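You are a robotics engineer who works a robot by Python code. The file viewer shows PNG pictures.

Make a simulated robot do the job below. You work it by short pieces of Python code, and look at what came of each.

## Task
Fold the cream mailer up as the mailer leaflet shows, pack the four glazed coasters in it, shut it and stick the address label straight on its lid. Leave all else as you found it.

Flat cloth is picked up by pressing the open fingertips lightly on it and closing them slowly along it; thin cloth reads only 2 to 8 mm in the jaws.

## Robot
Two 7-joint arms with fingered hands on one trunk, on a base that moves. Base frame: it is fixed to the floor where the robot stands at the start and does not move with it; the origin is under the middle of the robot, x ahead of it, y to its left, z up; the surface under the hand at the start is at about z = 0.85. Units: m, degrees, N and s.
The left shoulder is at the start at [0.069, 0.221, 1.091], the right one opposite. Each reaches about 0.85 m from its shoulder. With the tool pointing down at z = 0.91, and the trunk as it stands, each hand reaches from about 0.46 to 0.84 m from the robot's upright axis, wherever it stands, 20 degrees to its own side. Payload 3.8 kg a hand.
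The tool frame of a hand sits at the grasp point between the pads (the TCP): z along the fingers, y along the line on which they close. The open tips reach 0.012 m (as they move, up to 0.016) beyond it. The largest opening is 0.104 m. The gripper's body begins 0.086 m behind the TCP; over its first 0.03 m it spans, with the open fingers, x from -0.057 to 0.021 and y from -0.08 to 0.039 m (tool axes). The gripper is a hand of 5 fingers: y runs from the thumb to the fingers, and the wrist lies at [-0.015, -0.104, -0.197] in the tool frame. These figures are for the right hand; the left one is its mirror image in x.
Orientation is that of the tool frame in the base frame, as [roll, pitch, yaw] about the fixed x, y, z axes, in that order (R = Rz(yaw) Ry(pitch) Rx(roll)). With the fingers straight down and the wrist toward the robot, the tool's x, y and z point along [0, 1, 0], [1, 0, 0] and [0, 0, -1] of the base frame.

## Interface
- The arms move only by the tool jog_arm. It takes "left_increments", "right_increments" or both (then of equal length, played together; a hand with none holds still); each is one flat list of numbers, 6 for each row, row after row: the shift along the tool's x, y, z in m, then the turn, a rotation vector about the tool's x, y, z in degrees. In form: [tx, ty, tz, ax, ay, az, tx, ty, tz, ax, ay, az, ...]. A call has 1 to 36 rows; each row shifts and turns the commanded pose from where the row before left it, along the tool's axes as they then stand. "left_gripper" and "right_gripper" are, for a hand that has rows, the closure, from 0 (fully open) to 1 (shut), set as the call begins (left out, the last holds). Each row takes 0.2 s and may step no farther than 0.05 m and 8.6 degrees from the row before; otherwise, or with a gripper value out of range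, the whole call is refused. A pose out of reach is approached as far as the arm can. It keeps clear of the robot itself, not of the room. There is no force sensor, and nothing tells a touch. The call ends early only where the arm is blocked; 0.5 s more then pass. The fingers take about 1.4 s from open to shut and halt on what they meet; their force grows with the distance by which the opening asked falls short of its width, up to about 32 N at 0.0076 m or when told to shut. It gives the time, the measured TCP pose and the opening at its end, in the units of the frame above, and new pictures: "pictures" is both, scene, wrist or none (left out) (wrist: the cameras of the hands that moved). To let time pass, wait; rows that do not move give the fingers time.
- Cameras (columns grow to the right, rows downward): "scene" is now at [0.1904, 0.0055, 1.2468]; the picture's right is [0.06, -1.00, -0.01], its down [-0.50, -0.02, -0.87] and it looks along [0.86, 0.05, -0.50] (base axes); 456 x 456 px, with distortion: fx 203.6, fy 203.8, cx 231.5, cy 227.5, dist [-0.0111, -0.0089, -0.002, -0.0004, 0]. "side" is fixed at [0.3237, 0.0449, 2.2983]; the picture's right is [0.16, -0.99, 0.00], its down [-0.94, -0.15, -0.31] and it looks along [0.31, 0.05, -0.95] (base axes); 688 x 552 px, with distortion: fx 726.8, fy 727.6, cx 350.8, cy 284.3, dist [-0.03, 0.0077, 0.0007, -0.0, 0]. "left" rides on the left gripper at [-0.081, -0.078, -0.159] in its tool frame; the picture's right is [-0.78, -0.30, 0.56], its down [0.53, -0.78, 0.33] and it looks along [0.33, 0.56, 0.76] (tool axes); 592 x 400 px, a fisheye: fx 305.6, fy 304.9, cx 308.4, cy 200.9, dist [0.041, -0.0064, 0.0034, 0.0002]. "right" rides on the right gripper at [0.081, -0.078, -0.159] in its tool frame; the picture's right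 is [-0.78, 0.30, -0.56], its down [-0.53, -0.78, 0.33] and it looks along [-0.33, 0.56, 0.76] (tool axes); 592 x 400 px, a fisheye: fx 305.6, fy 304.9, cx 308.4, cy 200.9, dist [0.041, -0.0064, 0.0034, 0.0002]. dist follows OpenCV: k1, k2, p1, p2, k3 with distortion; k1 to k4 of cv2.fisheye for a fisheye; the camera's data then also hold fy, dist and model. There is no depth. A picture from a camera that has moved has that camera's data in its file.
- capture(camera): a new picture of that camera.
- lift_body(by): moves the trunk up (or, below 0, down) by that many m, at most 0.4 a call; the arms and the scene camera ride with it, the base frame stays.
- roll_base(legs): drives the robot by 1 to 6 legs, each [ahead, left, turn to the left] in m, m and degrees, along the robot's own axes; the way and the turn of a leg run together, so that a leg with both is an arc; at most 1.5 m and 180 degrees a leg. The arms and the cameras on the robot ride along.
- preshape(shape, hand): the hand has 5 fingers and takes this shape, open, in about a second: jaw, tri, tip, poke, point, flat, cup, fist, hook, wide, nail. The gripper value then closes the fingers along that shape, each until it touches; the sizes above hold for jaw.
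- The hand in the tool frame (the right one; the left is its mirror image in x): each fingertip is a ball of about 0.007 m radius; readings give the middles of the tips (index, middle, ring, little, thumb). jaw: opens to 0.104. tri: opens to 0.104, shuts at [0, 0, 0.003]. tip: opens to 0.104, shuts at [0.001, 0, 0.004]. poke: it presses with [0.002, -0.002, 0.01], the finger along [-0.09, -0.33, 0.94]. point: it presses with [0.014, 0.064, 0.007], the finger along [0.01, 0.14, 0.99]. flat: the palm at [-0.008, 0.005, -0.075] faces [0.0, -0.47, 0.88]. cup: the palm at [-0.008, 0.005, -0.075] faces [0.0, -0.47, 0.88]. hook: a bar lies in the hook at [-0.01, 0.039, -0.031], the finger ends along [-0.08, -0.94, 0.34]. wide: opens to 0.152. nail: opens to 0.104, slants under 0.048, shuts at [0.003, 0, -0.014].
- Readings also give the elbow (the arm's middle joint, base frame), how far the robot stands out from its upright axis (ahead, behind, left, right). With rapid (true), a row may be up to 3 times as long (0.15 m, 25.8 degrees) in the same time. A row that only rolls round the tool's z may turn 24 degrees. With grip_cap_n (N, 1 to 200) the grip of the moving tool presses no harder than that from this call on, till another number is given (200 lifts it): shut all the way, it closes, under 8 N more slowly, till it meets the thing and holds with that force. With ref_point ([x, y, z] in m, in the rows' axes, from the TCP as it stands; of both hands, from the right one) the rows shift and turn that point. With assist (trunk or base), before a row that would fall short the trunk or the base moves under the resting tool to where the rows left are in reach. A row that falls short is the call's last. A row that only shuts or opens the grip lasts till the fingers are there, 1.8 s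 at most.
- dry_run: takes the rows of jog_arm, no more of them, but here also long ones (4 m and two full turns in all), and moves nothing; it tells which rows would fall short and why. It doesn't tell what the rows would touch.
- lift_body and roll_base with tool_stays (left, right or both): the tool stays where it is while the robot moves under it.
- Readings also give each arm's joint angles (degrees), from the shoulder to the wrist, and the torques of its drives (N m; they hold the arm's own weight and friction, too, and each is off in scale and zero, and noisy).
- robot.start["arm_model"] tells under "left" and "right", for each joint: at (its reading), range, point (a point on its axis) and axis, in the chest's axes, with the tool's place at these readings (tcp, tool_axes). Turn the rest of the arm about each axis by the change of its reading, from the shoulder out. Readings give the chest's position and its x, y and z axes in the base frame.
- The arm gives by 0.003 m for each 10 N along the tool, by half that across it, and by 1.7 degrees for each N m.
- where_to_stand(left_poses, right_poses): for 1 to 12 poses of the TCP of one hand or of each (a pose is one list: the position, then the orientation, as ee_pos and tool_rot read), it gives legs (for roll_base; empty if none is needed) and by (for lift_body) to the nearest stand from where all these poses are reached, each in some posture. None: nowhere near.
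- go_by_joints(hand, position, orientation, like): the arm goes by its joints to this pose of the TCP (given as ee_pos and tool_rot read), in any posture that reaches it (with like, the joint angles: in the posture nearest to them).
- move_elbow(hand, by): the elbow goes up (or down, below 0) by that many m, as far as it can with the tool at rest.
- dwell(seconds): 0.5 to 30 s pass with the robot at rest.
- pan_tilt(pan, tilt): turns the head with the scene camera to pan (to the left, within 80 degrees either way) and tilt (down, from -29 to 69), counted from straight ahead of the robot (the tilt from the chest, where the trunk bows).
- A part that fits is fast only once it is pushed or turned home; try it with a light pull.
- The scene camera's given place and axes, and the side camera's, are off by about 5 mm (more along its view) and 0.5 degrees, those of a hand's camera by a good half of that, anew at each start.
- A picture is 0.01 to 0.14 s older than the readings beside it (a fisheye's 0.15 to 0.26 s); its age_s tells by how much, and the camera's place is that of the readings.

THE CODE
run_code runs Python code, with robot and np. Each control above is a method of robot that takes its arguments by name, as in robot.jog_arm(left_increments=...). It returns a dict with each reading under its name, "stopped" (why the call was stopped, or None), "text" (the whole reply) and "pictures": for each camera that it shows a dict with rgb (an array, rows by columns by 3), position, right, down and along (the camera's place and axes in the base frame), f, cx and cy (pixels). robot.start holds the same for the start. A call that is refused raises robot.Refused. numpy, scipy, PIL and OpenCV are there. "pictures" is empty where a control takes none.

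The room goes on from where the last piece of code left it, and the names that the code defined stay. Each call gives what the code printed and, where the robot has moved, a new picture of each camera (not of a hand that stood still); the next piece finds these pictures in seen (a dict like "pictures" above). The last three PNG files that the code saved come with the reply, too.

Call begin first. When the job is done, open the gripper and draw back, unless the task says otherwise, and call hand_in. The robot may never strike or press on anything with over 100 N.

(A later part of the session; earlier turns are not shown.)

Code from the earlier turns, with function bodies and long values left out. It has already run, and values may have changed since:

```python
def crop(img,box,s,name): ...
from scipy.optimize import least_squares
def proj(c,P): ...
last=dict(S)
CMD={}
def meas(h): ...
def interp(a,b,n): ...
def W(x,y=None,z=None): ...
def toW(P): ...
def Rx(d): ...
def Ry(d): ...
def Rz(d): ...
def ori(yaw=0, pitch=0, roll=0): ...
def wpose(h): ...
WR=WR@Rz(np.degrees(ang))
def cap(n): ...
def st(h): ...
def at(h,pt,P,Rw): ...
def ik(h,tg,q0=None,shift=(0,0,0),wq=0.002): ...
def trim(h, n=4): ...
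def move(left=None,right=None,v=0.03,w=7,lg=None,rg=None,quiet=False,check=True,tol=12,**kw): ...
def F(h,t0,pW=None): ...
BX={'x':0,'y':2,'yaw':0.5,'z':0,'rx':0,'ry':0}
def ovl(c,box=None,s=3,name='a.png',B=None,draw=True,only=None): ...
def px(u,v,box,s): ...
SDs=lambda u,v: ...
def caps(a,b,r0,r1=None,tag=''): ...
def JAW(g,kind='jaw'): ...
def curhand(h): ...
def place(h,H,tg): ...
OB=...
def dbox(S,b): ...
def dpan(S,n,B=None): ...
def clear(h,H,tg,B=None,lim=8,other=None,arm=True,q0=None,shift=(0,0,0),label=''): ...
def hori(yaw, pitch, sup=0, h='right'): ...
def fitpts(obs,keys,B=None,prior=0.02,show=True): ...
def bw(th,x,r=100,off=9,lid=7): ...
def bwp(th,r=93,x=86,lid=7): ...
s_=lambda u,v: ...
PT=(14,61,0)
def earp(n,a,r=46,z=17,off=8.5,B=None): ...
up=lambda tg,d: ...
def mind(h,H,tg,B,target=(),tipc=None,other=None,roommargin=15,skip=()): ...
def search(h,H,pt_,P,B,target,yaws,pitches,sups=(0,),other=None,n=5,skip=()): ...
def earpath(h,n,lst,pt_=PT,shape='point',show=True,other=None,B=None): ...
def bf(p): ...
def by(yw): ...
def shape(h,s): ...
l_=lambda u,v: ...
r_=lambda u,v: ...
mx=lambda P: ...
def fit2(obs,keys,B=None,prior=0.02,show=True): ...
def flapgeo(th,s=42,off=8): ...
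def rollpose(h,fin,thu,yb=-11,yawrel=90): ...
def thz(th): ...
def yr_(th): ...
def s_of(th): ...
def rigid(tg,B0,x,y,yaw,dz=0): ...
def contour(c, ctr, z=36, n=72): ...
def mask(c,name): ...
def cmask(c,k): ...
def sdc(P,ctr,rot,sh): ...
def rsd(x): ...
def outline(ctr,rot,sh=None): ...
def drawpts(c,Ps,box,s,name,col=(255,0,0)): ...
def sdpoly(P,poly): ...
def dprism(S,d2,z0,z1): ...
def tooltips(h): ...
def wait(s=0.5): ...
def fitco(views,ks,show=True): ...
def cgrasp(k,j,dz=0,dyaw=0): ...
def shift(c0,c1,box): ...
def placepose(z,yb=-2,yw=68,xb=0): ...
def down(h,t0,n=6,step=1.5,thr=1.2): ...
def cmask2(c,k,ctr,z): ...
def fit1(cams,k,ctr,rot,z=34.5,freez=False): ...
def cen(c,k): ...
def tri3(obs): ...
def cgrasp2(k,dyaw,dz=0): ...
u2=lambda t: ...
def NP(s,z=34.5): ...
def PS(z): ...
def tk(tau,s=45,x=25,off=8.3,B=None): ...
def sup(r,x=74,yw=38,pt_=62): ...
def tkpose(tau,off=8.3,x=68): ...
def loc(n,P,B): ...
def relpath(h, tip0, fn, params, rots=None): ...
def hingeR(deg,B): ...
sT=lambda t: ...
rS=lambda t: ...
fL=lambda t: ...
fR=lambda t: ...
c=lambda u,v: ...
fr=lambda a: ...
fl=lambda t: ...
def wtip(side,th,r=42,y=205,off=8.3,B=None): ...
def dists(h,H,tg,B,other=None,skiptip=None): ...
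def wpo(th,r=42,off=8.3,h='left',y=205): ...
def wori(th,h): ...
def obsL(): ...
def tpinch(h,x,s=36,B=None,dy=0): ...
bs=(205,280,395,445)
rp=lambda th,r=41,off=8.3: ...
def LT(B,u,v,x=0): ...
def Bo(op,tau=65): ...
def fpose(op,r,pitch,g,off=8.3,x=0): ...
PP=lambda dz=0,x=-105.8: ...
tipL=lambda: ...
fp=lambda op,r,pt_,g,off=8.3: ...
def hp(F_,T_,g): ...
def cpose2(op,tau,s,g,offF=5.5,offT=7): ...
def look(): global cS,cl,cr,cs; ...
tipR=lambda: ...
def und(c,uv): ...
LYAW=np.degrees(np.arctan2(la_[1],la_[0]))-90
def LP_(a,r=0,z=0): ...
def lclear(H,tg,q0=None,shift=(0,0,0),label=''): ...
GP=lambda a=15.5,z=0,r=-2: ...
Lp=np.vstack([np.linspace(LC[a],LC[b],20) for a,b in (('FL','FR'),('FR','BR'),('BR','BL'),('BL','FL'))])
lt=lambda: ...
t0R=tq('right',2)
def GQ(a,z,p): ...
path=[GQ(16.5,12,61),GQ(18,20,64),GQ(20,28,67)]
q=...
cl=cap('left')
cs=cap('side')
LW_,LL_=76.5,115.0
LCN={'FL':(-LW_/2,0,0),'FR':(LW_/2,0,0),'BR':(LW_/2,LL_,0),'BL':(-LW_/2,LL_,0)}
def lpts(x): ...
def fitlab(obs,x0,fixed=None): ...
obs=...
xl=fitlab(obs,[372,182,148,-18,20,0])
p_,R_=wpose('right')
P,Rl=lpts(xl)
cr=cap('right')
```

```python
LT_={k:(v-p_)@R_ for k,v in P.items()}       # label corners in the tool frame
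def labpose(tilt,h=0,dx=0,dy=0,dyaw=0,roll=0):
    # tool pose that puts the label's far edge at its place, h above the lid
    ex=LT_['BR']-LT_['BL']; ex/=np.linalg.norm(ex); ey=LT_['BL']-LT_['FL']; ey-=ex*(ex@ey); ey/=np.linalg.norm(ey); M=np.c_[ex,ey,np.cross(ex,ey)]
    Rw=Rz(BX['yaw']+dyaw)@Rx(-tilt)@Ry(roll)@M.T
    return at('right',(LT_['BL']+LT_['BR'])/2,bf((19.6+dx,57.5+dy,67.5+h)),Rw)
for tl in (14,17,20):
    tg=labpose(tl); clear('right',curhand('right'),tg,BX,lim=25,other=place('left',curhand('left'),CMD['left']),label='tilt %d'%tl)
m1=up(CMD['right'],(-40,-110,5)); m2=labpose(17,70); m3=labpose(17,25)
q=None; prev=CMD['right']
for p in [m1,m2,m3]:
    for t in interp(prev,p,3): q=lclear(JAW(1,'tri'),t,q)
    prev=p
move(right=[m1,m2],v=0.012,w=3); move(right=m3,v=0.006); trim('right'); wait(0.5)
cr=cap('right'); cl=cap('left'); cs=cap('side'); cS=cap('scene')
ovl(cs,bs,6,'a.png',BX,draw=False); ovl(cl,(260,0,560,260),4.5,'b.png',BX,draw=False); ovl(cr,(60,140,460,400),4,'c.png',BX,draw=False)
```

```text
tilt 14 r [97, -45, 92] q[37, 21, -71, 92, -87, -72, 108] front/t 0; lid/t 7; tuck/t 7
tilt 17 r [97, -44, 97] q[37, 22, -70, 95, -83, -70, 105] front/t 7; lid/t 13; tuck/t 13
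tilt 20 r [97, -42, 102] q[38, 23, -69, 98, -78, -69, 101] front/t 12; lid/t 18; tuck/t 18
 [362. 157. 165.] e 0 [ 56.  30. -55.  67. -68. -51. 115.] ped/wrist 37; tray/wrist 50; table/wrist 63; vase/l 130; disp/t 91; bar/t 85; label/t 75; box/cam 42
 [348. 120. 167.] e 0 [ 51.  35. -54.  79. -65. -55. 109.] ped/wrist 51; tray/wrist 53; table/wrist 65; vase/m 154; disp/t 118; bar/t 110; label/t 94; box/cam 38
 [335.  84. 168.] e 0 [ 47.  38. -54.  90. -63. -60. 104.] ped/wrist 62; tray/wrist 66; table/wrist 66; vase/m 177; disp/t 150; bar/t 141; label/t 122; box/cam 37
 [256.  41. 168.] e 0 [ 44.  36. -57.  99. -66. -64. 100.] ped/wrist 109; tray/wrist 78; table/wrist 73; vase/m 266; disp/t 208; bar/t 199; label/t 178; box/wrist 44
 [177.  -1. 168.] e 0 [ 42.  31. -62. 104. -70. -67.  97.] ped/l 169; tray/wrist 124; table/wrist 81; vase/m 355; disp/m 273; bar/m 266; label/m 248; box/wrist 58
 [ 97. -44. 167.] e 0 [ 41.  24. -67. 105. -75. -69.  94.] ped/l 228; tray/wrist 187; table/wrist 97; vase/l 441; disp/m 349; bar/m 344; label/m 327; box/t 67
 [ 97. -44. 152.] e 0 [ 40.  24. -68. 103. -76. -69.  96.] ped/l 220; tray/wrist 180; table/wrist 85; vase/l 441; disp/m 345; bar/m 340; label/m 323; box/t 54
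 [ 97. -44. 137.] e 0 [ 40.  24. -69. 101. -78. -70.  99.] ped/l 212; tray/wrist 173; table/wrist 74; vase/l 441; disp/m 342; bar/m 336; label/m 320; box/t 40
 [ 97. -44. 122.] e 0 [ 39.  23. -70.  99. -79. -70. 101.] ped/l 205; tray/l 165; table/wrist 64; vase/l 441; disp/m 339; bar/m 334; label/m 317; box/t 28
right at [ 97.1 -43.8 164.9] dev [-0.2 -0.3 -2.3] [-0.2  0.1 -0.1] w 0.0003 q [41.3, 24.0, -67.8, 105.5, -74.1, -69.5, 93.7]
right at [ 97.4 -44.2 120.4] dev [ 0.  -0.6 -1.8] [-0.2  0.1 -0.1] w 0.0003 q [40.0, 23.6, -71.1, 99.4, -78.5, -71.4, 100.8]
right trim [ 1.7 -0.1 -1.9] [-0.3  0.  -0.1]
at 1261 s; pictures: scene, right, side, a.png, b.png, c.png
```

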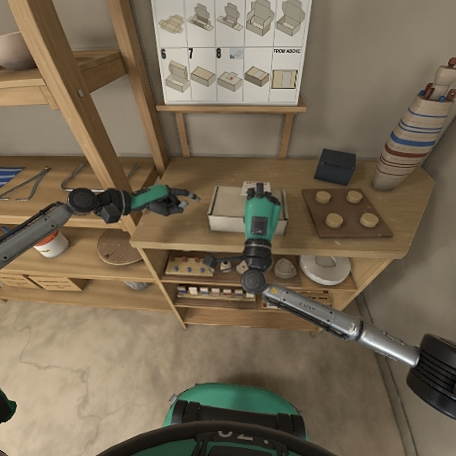

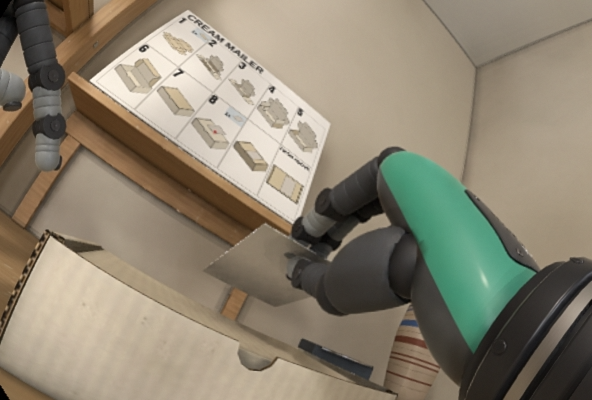

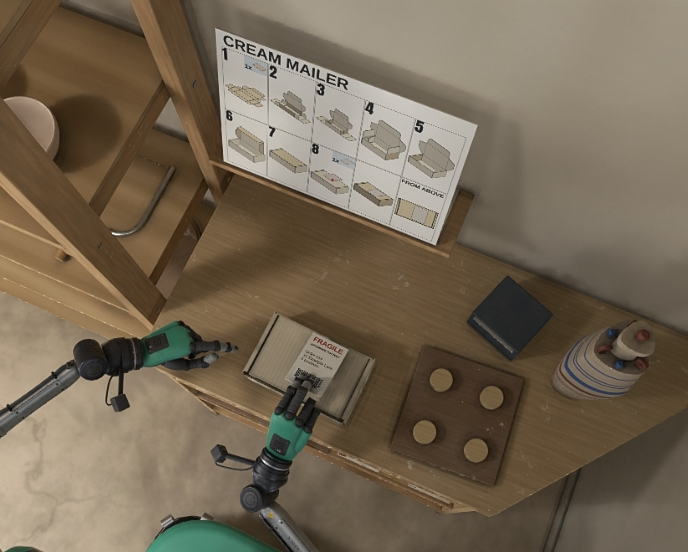

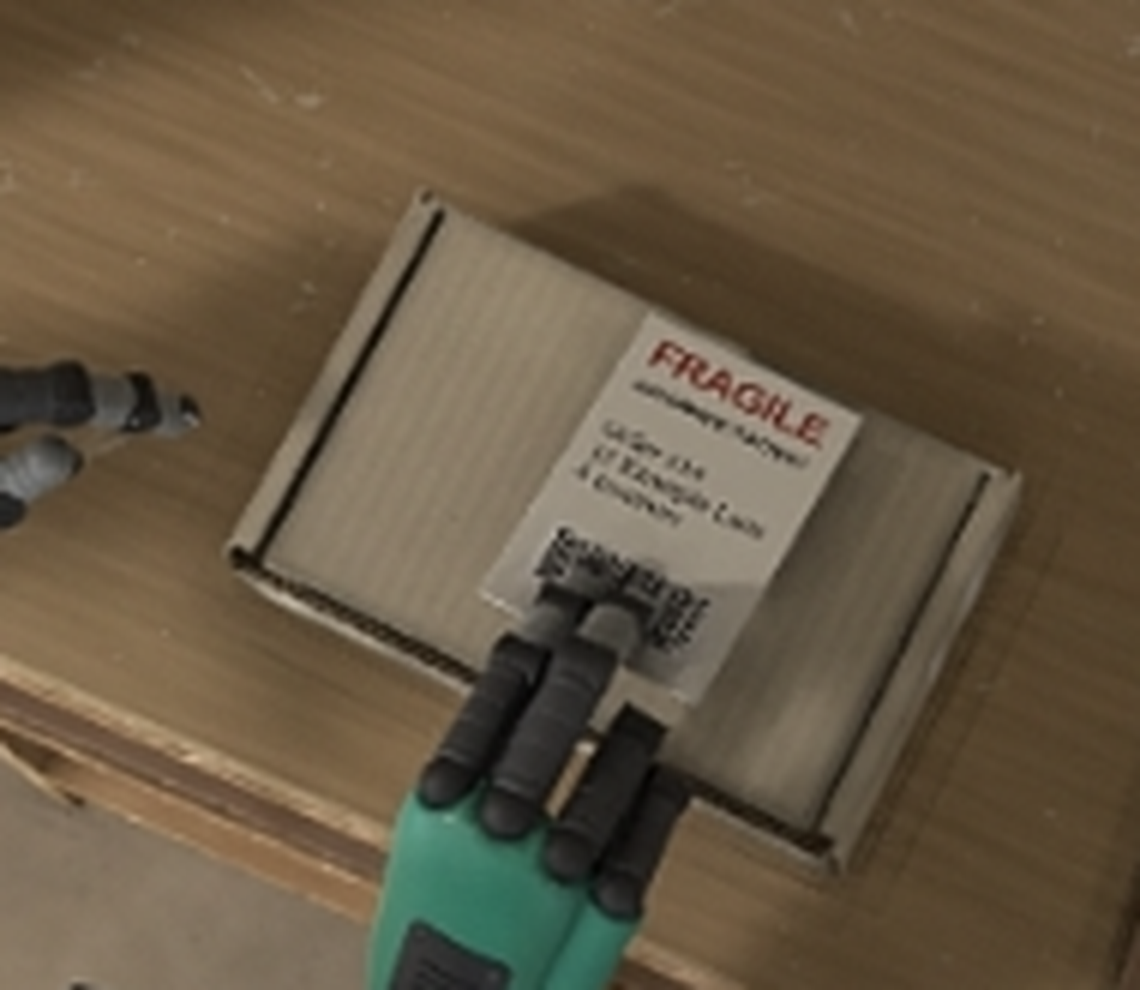

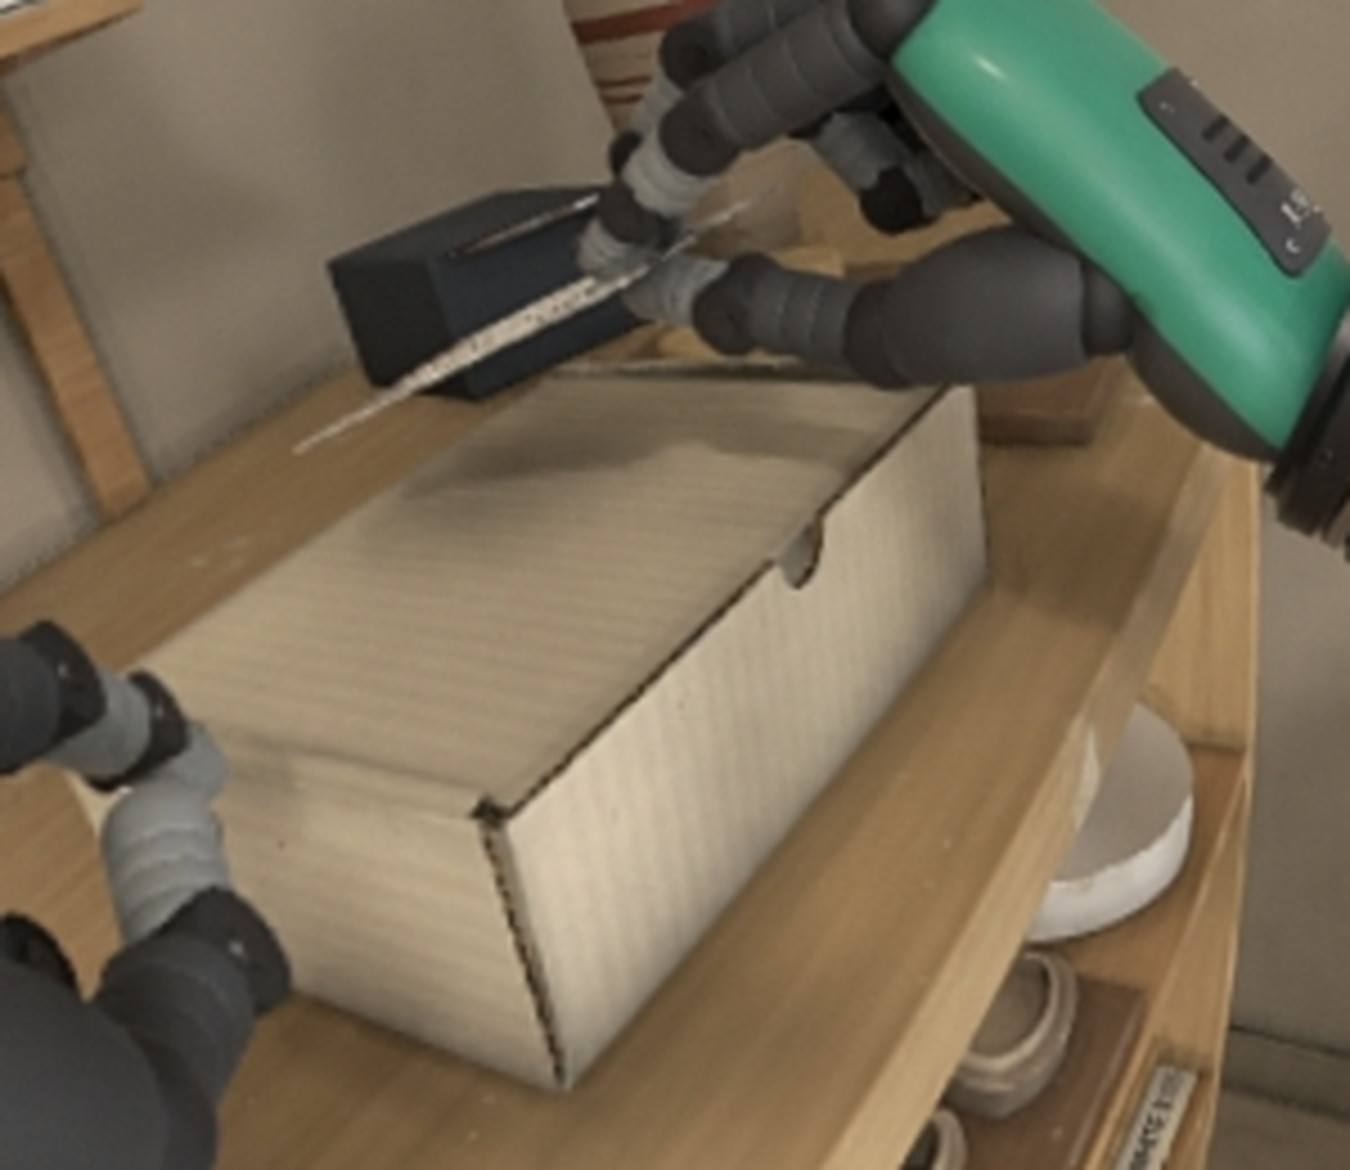

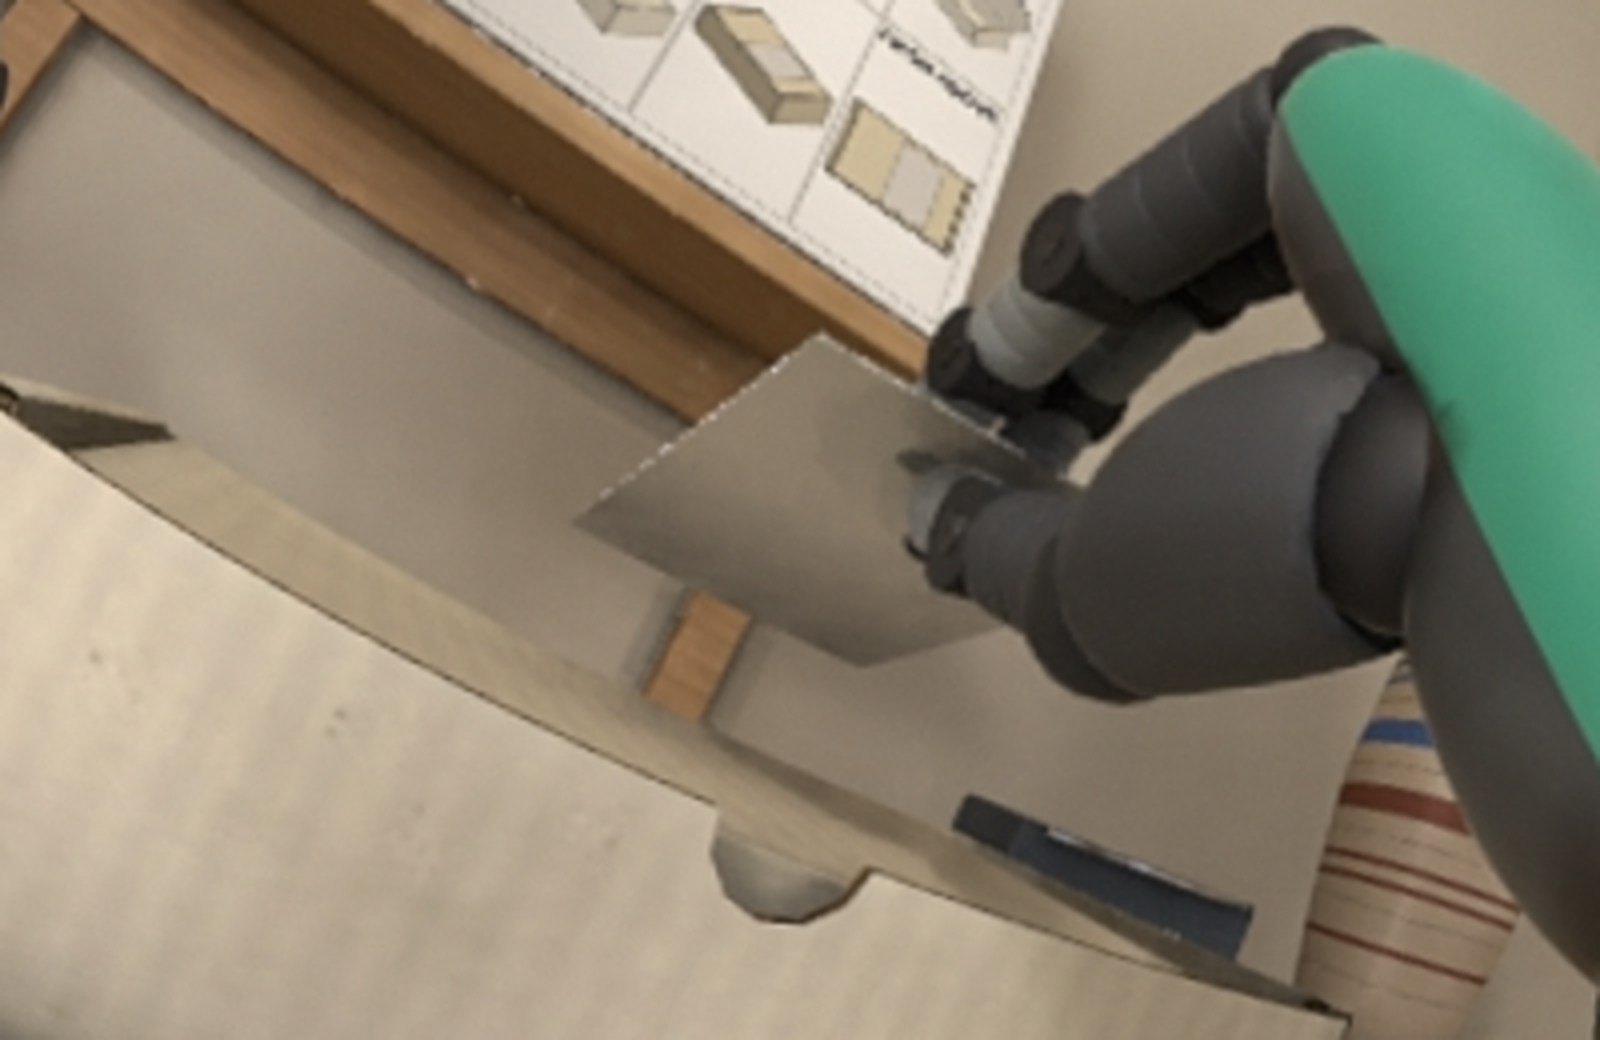

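```python
cs=cap('side'); cl=cap('left'); cr=cap('right'); cS=cap('scene')
crop(cs['rgb'],bs,6,'a.png'); crop(cl['rgb'],(0,0,592,400),2,'b.png'); crop(cr['rgb'],(0,0,592,400),2,'c.png')
print(LCN)
obs=[(cs,'FL',px(480,597,bs,6)),(cs,'BL',px(650,312,bs,6)),(cs,'BR',px(863,417,bs,6)),(cs,'FR',px(695,706,bs,6)),
(cl,'BL',px(295,452,(260,0),4.5)),(cl,'FR',px(750,200,(260,0),4.5)),
(cr,'FL',px(822,335,(60,140),4)),(cr,'BL',px(575,523,(60,140),4)),(cr,'BR',px(865,667,(60,140),4))]
x=fitlab(obs,[100,0,110,0,17,0])
P,_=lpts(x); print({k:np.round(v,1) for k,v in P.items()})
p,R=meas('right'); 
print({k:np.round(toW(p+R@v/1000),1) for k,v in LT_.items()})
print(bf((19.6,57.5,67.5)))
```

```text
{'FL': (-38.25, 0, 0), 'FR': (38.25, 0, 0), 'BR': (38.25, 115.0, 0), 'BL': (-38.25, 115.0, 0)}
x,y,z,yaw,tilt,roll [ 98.8 -54.6 127.3  -1.9  17.2  -0.7] [[0.4, -1.1], [1.2, -0.6], [1.1, -0.5], [1.5, -0.4], [-1.9, -1.3], [5.7, -4.2], [-1.4, 0.5], [-1.7, 0.1], [-1.5, 1.0]]
{'FL': array([ 60.6, -53.4, 126.9]), 'FR': array([137.1, -55.7, 127.7]), 'BR': array([140.8,  54.1,  93.7]), 'BL': array([64.3, 56.4, 92.9])}
{'FL': array([ 60.1, -56.2, 127.2]), 'FR': array([136.6, -58. , 127.8]), 'BR': array([139.5,  52.1,  94.9]), 'BL': array([63. , 54. , 94.3])}
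[101.3226  52.3837  67.5   ]
at 1261 s; pictures: a.png, b.png, c.png
```

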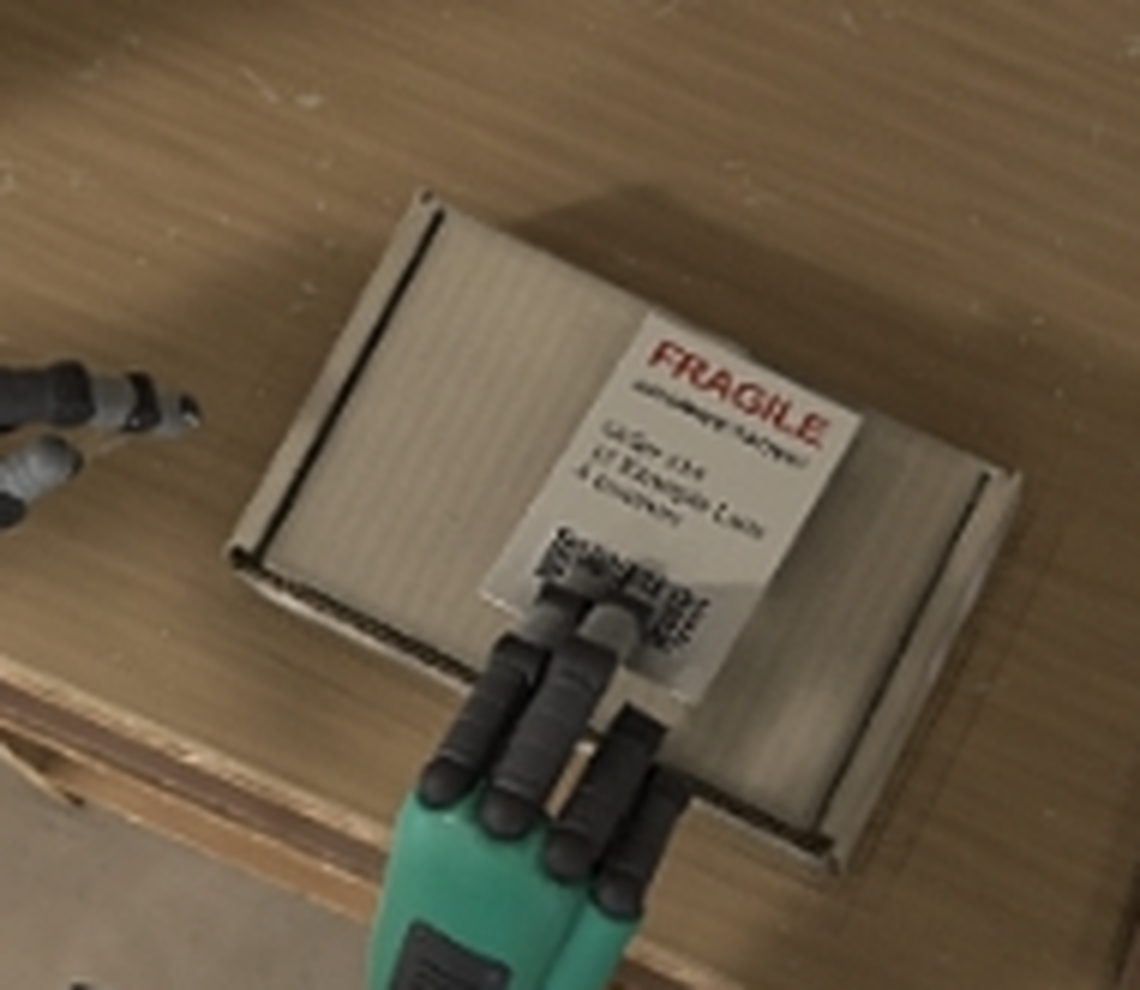

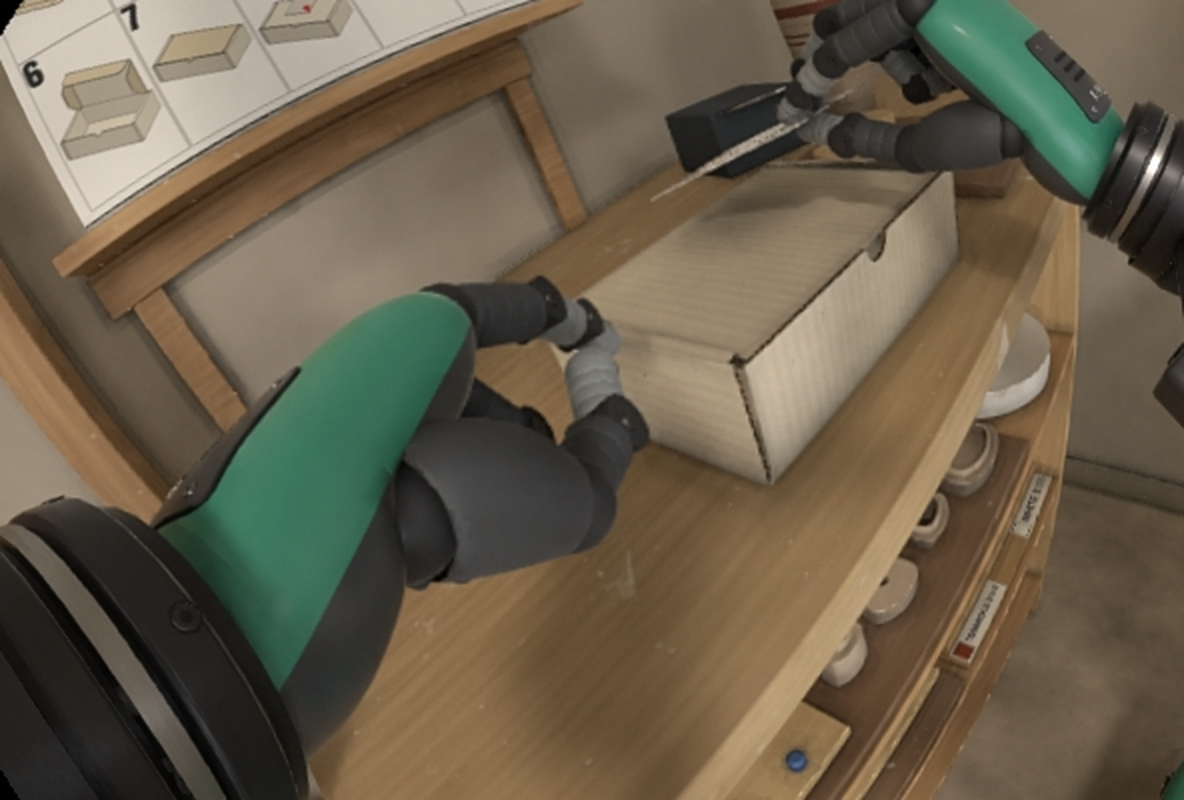

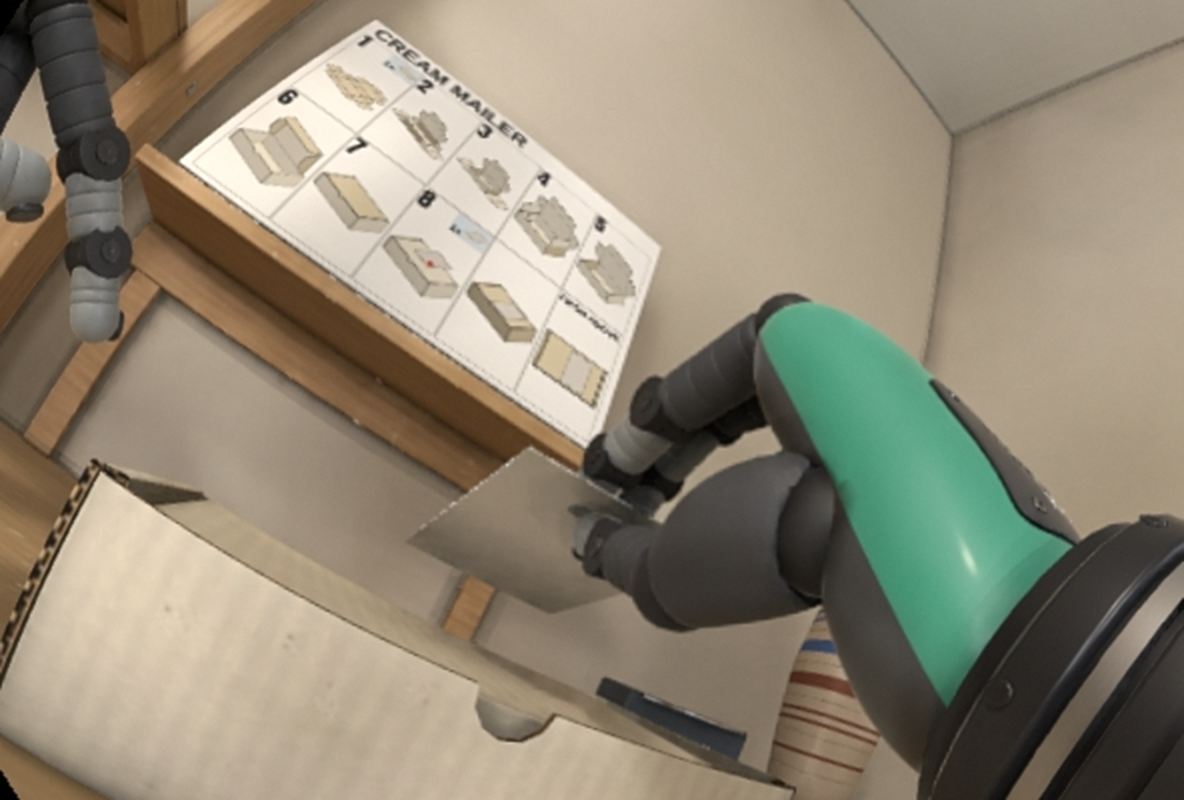

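```python
def backz(c,uv,z):
    s=least_squares(lambda x:np.ravel(proj(c,W([x[0],x[1],z])))-uv,[0,0]); return s.x
C={k:backz(cs,px(*v,bs,6),67) for k,v in dict(BL=(424,188),BR=(1023,478),FL=(225,552),FR=(838,868)).items()}
print(C, np.mean(list(C.values()),0))
for a,b in (('BL','BR'),('FL','FR')): d=C[b]-C[a]; print(np.degrees(np.arctan2(d[1],d[0])),np.linalg.norm(d))
for a,b in (('FL','BL'),('FR','BR')): d=C[b]-C[a]; print(np.degrees(np.arctan2(-d[0],d[1])),np.linalg.norm(d))
L={k:backz(cs,px(*v,bs,6),z) for k,v,z in (('FL',(480,597),127),('BL',(650,312),93.3),('BR',(863,417),94),('FR',(695,706),127.7))}
print(L)
for a,b in (('BL','BR'),('FL','FR')): d=L[b]-L[a]; print(np.degrees(np.arctan2(d[1],d[0])),np.linalg.norm(d))
for a,b in (('FL','BL'),('FR','BR')): d=L[b]-L[a]; print(np.degrees(np.arctan2(-d[0],d[1])),np.linalg.norm(d))
ovl(cs,bs,6,'a.png',BX)
st('left'); st('right')
print(PT)
```

```text
{'BL': array([-27.1665,  65.7066]), 'BR': array([191.8611,  61.8231]), 'FL': array([-29.5563, -69.7049]), 'FR': array([191.4411, -76.1434])} [81.6449 -4.5796]
-1.0157762074810384 219.0620071983326
-1.6687818251877846 221.09111596494046
-1.0110811824078099 135.43253749086665
-0.1744405417998949 137.9671537336216
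{'FL': array([ 60.816 , -55.5972]), 'BL': array([62.8765, 54.2991]), 'BR': array([139.3171,  52.2814]), 'FR': array([135.0087, -57.5423])}
-1.512001028060437 76.46727588698488
-1.5017717686955097 74.21815039527849
-1.0741025753450695 109.91568767186389
-2.246579456878359 109.90825987542632
left at [-100.6  -80.4   61.3] dev [ 1.5 -0.4 -1.3] [-0.  -0.   0.2] w 0.0963 q [27.5, 62.0, -28.2, 105.6, 100.5, -35.6, -21.8]
right at [ 96.6 -43.  123.7] dev [-0.7  0.5  1.5] [ 0.4 -0.5 -0.2] w 0.0003 q [40.3, 23.3, -71.1, 99.1, -78.9, -71.3, 100.6]
(14, 61, 0)
at 1261 s; pictures: a.png
```

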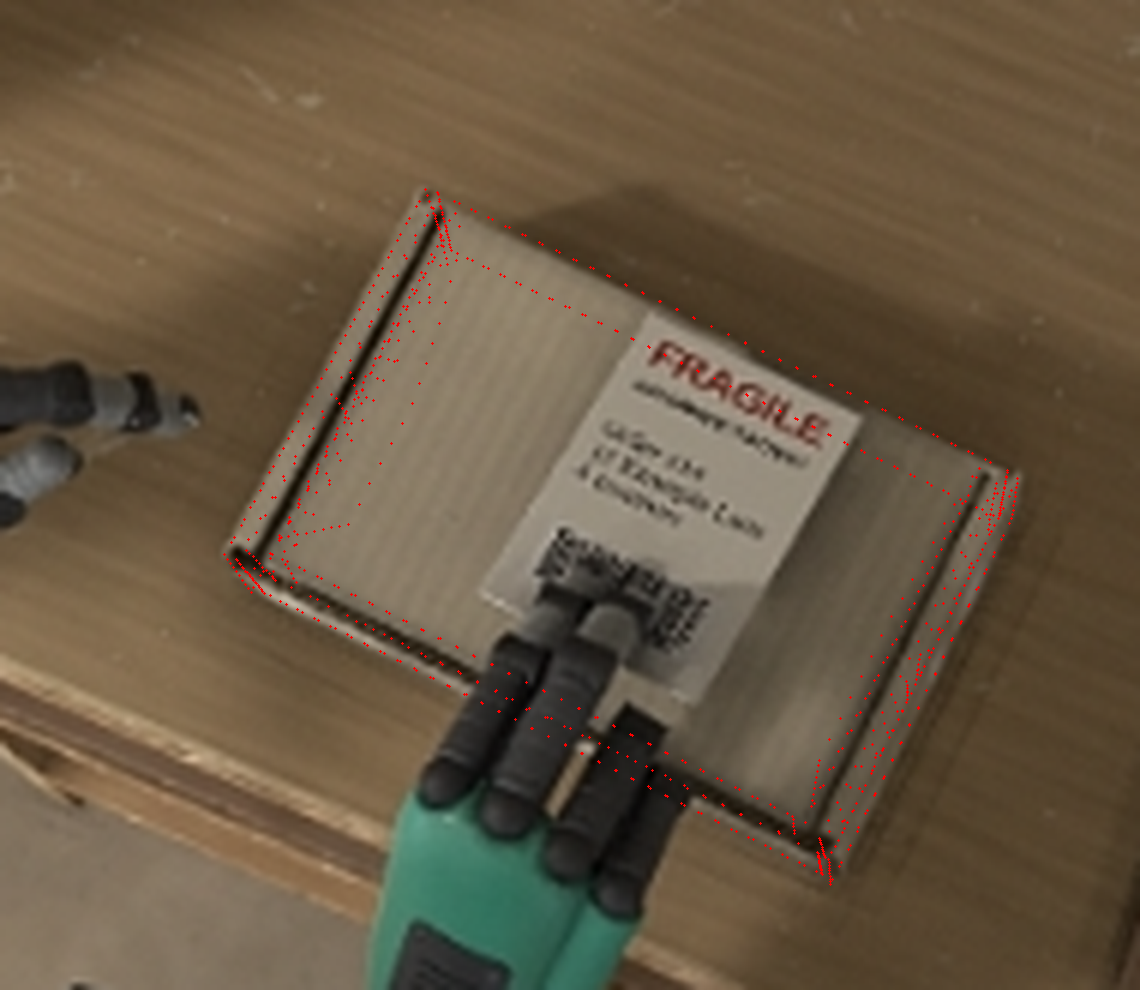

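```python
tgR=labpose(17,0,dyaw=0.4)
HR=curhand('right'); HL=curhand('left')
SR,tR=place('right',HR,tgR)
# label as spheres
def labsph(tg):
    P={k:toW(tg[0])+(WR.T@tg[1])@v for k,v in LT_.items()}
    return np.array([list(P['FL']+(P['FR']-P['FL'])*a+(P['BL']-P['FL'])*b)+[0.5] for a in np.linspace(0,1,12) for b in np.linspace(0,1,18)])
LS=labsph(tgR)
print(tipL(), np.array(last['left_fingertips'])*1000)
for yaw,pitch,sup in ((-40,26,18),(-45,26,10),(-45,15,10),(-45,35,10),(-45,20,0),(-55,20,10),(-50,10,0)):
    Rp_=hori(by(yaw),pitch,sup,'left'); P=bf((19.6,49,67.5+2.6+6.5))
    tg=at('left',PT,P,Rp_)
    S_,t=place('left',HL,tg); m=np.linalg.norm(S_[:,:3]-P,axis=1)>14
    d=np.linalg.norm(S_[m,None,:3]-LS[None,:,:3],axis=-1)-S_[m,None,3]; i=d.min(1).argmin()
    print((yaw,pitch,sup),'finger dir',np.round(Rp_@np.array([-0.01,0.14,0.99]),2),'label clear %.0f'%d.min(),np.array(t)[m][i])
    clear('left',HL,tg,BX,lim=8,other=(SR,tR))
```

```text
[-59.7598 -41.9407  91.4514] [[-14.5  62.    0.1]
 [ 10.3  -6.7 -57.3]
 [ 25.4  -9.5 -62.5]
 [ 38.   -9.4 -66.4]
 [-17.4  30.7 -27.2]]
(-40, 26, 18) finger dir [ 0.56  0.25 -0.79] label clear -6 t
 l [62, 5, 47] q[47, 31, -43, 87, 69, -39, -3] lid/r -3; OTHER i/t 32
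(-45, 26, 10) finger dir [ 0.51  0.28 -0.81] label clear -7 t
 l [55, 12, 48] q[50, 31, -45, 85, 73, -39, -14] lid/t -1
(-45, 15, 10) finger dir [ 0.39  0.16 -0.91] label clear -7 t
 l [52, 9, 59] q[58, 30, -48, 83, 68, -52, -5] lid/i 3; OTHER i/t 33
(-45, 35, 10) finger dir [ 0.6   0.36 -0.72] label clear -5 t
 l [59, 16, 40] q[45, 31, -43, 84, 83, -30, -28] lid/t -10; sideL/wrist 7; brL/wrist 7; wingL/l 7
(-45, 20, 0) finger dir [ 0.35  0.32 -0.88] label clear -6 t
 l [50, 14, 56] q[54, 31, -47, 88, 61, -47, -10] lid/i 3
(-55, 20, 10) finger dir [ 0.48  0.14 -0.87] label clear -4 t
 l [48, 19, 54] q[59, 28, -47, 74, 86, -51, -29] lid/i 3
(-50, 10, 0) finger dir [ 0.25  0.19 -0.95] label clear -2 t
 l [46, 17, 66] q[64, 28, -52, 80, 68, -57, -15] lid/i 3
at 1261 s; pictures: none, as the robot has not moved
```

```python
res=[]
qL=np.array(last['left_joint angles']) if 'left_joint angles' in last else None
for xo in (0,-12,-22):
  for yaw in (-30,-40,-50,-60,-70):
    for pitch in (-10,0,10,20):
        for sup in (-20,-10,0,10,20,30,40):
            Rp_=hori(by(yaw),pitch,sup,'left'); P=bf((19.6+xo,49,67.5+2.6+6.5))
            tg=at('left',PT,P,Rp_)
            S_,t=place('left',HL,tg); m=np.linalg.norm(S_[:,:3]-P,axis=1)>14
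            d=np.linalg.norm(S_[m,None,:3]-LS[None,:,:3],axis=-1)-S_[m,None,3]
            dl=d.min()
            if dl<3: continue
            do=(np.linalg.norm(S_[:,None,:3]-SR[None,:,:3],axis=-1)-S_[:,None,3]-SR[None,:,3]).min()
            dlid=dpan(S_[m],'lid',BX).min()
            q,e,ea,pt=ik('left',tg,None)
            if e>1.5 or ea>1: continue
            a=caps(pt[5],pt[4],33,36,'fore')+caps(pt[4],pt[3],40,65,'elbow')
            S2=np.vstack([S_,[x[:4] for x in a]])
            dob=min(dbox(S2,b).min() for n,b in OB.items() if n!='table')
            res.append((xo,yaw,pitch,sup,round(dl),round(do),round(dlid),round(dob),np.round(q).astype(int).tolist()))
res.sort(key=lambda r:-min(r[4],r[5]-20,r[7]-15,r[6]))
for r in res[:25]: print(r)
print(robot.start['arm_model']['left'] and [j['range'] for j in robot.start['arm_model']['left']['joints']] if 'joints' in robot.start['arm_model']['left'] else robot.start['arm_model']['left'].keys())
```

```text
(0, -50, -10, 10, 15, 39, 18, 126, [79, 17, -58, 59, 73, -77, -8])
(0, -50, -10, 20, 15, 38, 17, 122, [78, 17, -56, 57, 76, -78, -3])
(0, -60, -10, 10, 15, 47, 18, 128, [82, 12, -58, 48, 77, -79, -24])
(0, -60, -10, 20, 15, 46, 17, 126, [82, 11, -56, 43, 80, -81, -20])
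(0, -70, -10, 10, 15, 55, 18, 143, [86, 5, -56, 30, 80, -82, -43])
(0, -70, -10, 20, 15, 54, 17, 135, [91, -2, -53, 12, 80, -84, -44])
(-12, -40, -10, 10, 15, 37, 18, 126, [76, 21, -57, 68, 67, -77, 6])
(-12, -40, -10, 20, 15, 37, 17, 120, [75, 21, -56, 67, 71, -76, 11])
(-12, -50, -10, 10, 15, 45, 18, 121, [78, 18, -58, 60, 73, -78, -9])
(-12, -50, -10, 20, 15, 44, 17, 114, [78, 18, -56, 57, 77, -78, -4])
(-12, -60, -10, 10, 15, 53, 18, 121, [81, 14, -57, 49, 78, -80, -25])
(-12, -60, -10, 20, 15, 52, 17, 118, [82, 12, -56, 44, 81, -81, -21])
(-12, -60, 0, 10, 15, 53, 18, 101, [74, 20, -54, 59, 81, -72, -26])
(-12, -60, 0, 20, 15, 53, 17, 96, [75, 19, -52, 54, 85, -74, -23])
(-12, -70, -10, 10, 15, 61, 18, 134, [86, 6, -56, 32, 80, -83, -43])
(-12, -70, -10, 20, 15, 60, 17, 135, [90, -1, -53, 14, 81, -84, -44])
(-12, -70, 0, 10, 15, 62, 18, 104, [79, 14, -52, 43, 85, -77, -44])
(-12, -70, 0, 20, 15, 61, 17, 106, [81, 10, -51, 33, 87, -80, -41])
(-22, -40, -10, 0, 15, 44, 18, 127, [76, 21, -58, 71, 63, -78, 0])
(-22, -40, -10, 10, 15, 43, 18, 121, [76, 22, -57, 69, 67, -77, 5])
(-22, -40, -10, 20, 15, 43, 17, 114, [74, 22, -55, 68, 71, -77, 10])
(-22, -50, -10, 10, 15, 51, 18, 115, [78, 19, -57, 61, 73, -78, -10])
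(-22, -50, -10, 20, 15, 51, 17, 108, [77, 19, -56, 58, 77, -78, -5])
(-22, -60, -10, 10, 15, 59, 18, 114, [81, 15, -57, 50, 78, -80, -26])
(-22, -60, -10, 20, 15, 59, 17, 111, [81, 14, -55, 44, 81, -82, -21])
dict_keys(['at', 'range', 'point', 'axis', 'slides', 'tcp', 'tool_axes'])
at 1261 s; pictures: none, as the robot has not moved
```

```python
move(right=labpose(17.5,6,dyaw=0.4),v=0.01)
Rpin=hori(by(-55),3,10,'left')
def pin(z,xo=-5,y=49): return at('left',PT,bf((19.6+xo,y,z)),Rpin)
a=up(CMD['left'],(0,10,45)); b=at('left',PT,bf((-60,40,135)),Rpin); c=pin(110)
q=None
SR,tR=place('right',HR,CMD['right'])
for s,e in ((CMD['left'],a),(a,b),(b,c)):
    for tg in interp(s,e,3): q=clear('left',HL,tg,BX,lim=12,other=(SR,tR),q0=q)
move(left=[a,b,c],v=0.02,w=5)
wait(0.5)
cl=cap('left'); cs=cap('side'); crop(cl['rgb'],(0,0,592,400),2,'b.png'); crop(cs['rgb'],bs,6,'a.png')
```

```text
right at [ 98.2 -42.8 104.2] dev [0.2 0.5 0.1] [ 0.2  0.  -0. ] w 0.0003 q [39.5, 23.2, -71.7, 96.8, -80.1, -71.2, 103.6]
 l [-102, -77, 78] q[30, 62, -28, 106, 101, -37, -20] 
 l [-102, -73, 93] q[32, 63, -28, 106, 100, -39, -18] 
 l [-102, -70, 108] q[34, 63, -28, 106, 100, -40, -17] 
 l [-80, -43, 115] q[49, 53, -36, 97, 92, -54, -14] POST/wrist 25
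 l [-57, -17, 123] q[62, 43, -43, 86, 87, -66, -16] 
 l [-35, 9, 130] q[73, 33, -48, 72, 84, -75, -21] 
 l [-10, 12, 122] q[73, 30, -50, 71, 82, -73, -19] 
 l [15, 14, 113] q[73, 27, -51, 70, 80, -72, -18] 
 l [40, 17, 105] q[74, 24, -52, 68, 79, -70, -17] 
left at [ 43.2  14.3 104.2] dev [ 3.3 -2.7 -0.8] [-0.1 -0.4  0.2] w 0.0963 q [73.3, 23.7, -52.5, 68.3, 78.6, -69.6, -15.8]
at 1265 s; pictures: scene, right, left, side, b.png, a.png
```

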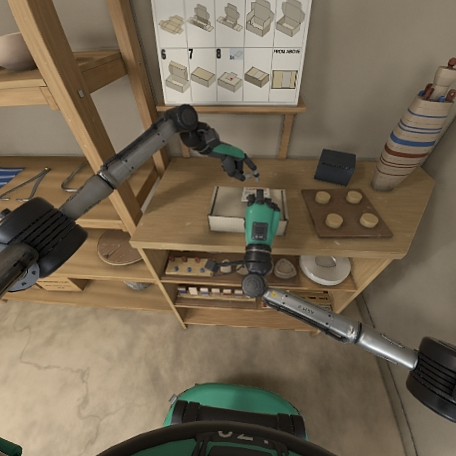

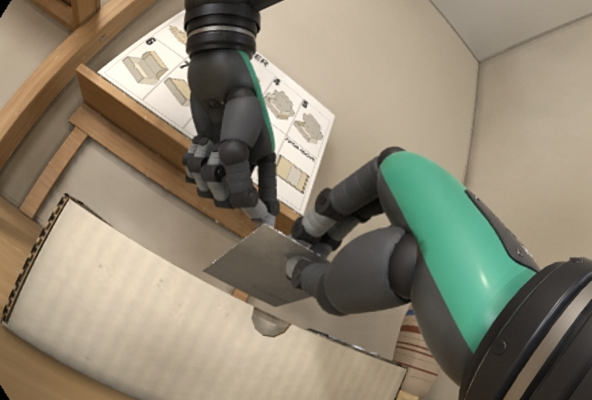

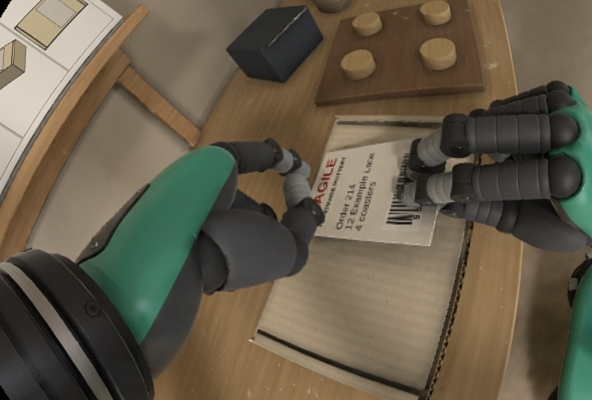

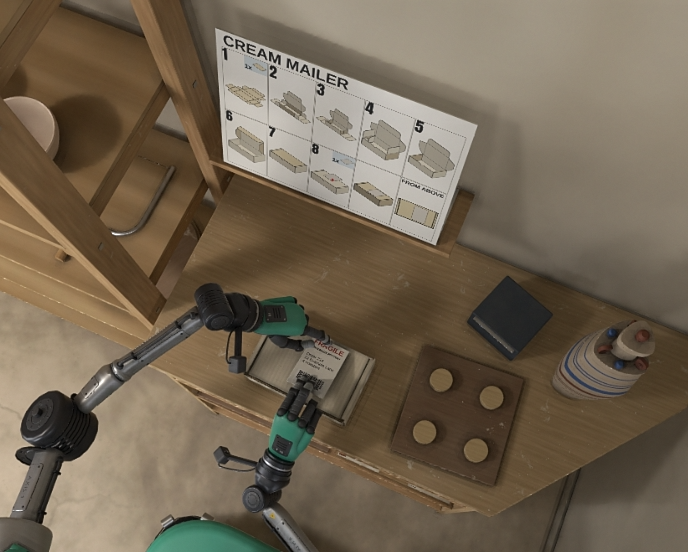

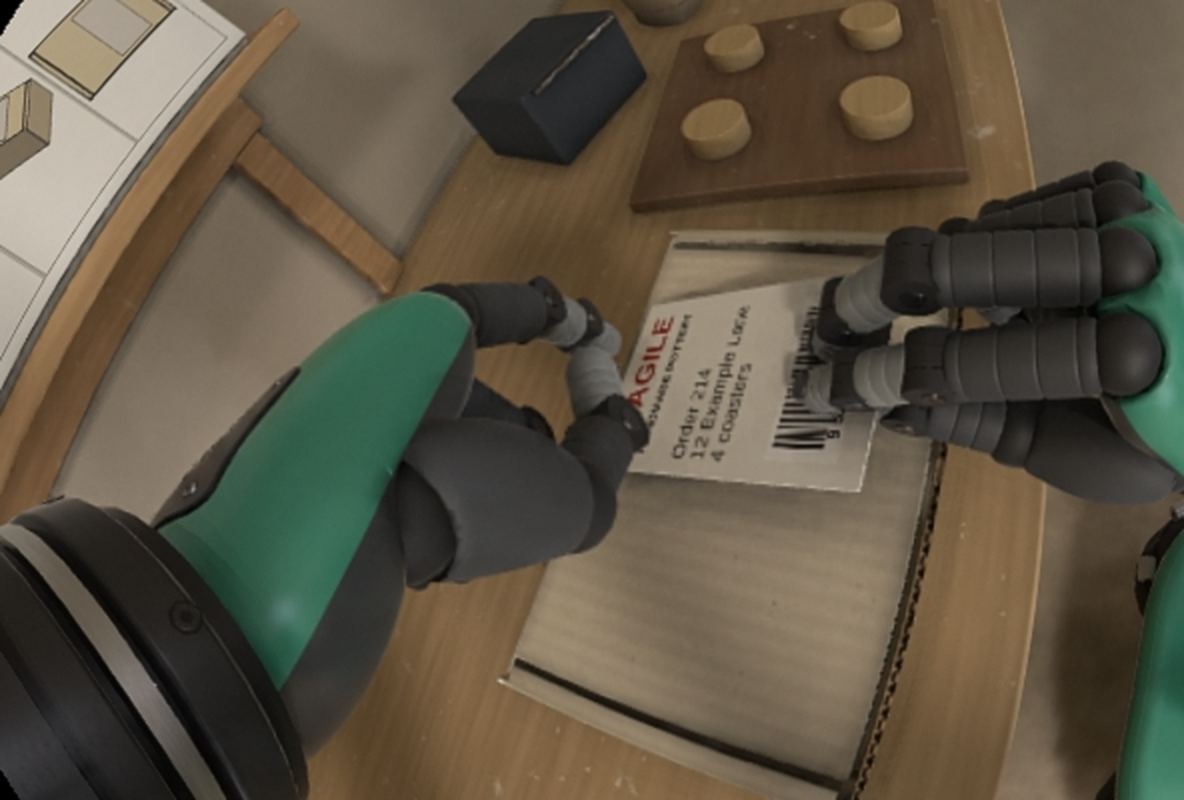

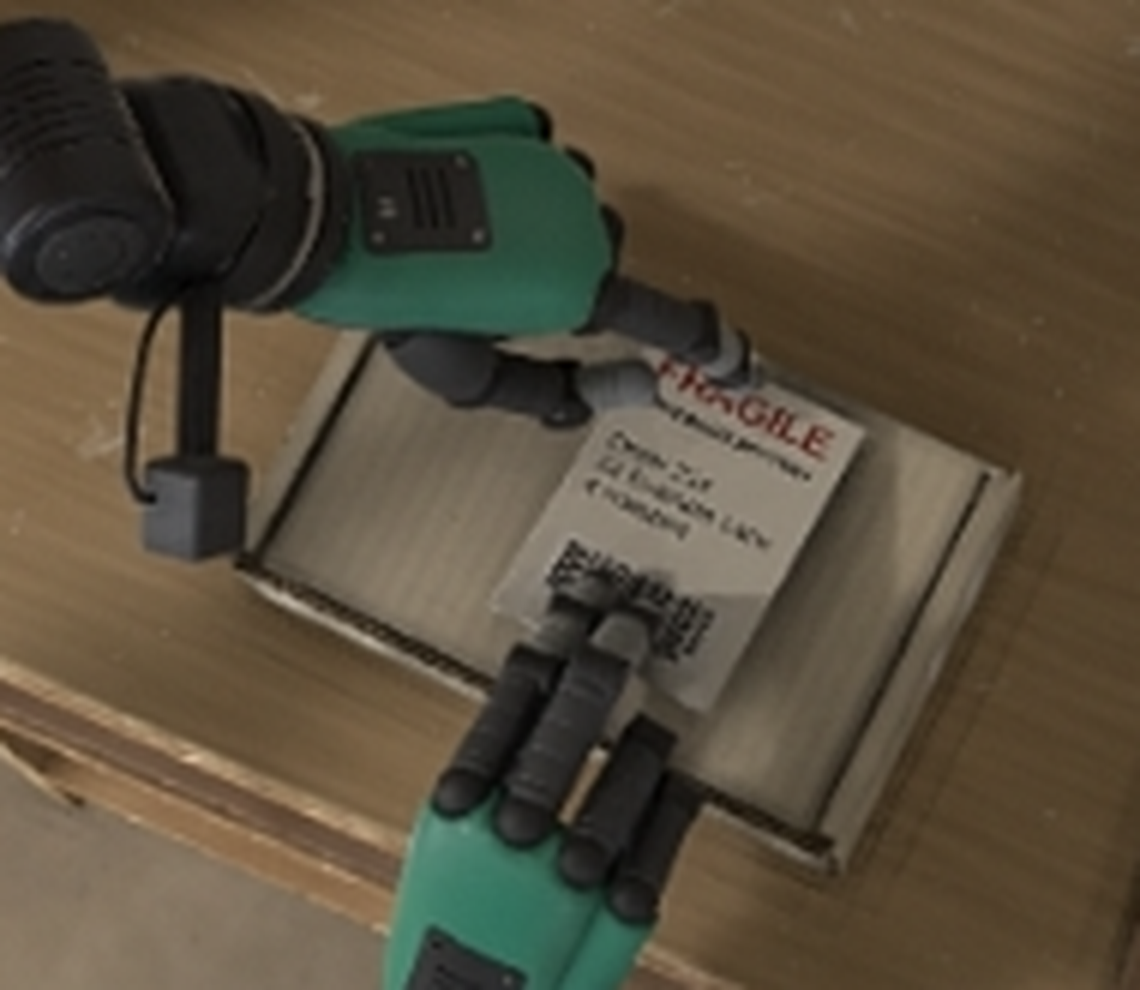

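```python
trim('left')
wait(0.5)
cs=cap('side'); cS=cap('scene'); cl=cap('left')
crop(cs['rgb'],(300,135,460,250),7,'a.png'); crop(cS['rgb'],(210,42,310,105),11,'b.png'); crop(cl['rgb'],(230,90,500,400),3.5,'c.png')
print(tipL(), bf((14.6,49,110)))
```

```text
left trim [ 1.5  0.  -0.7] [-0.1 -0.5  0.2]
[ 96.3911  44.7482 110.3515] [ 96.1512  43.9869 110.    ]
at 1269 s; pictures: scene, left, side, a.png, b.png, c.png
```

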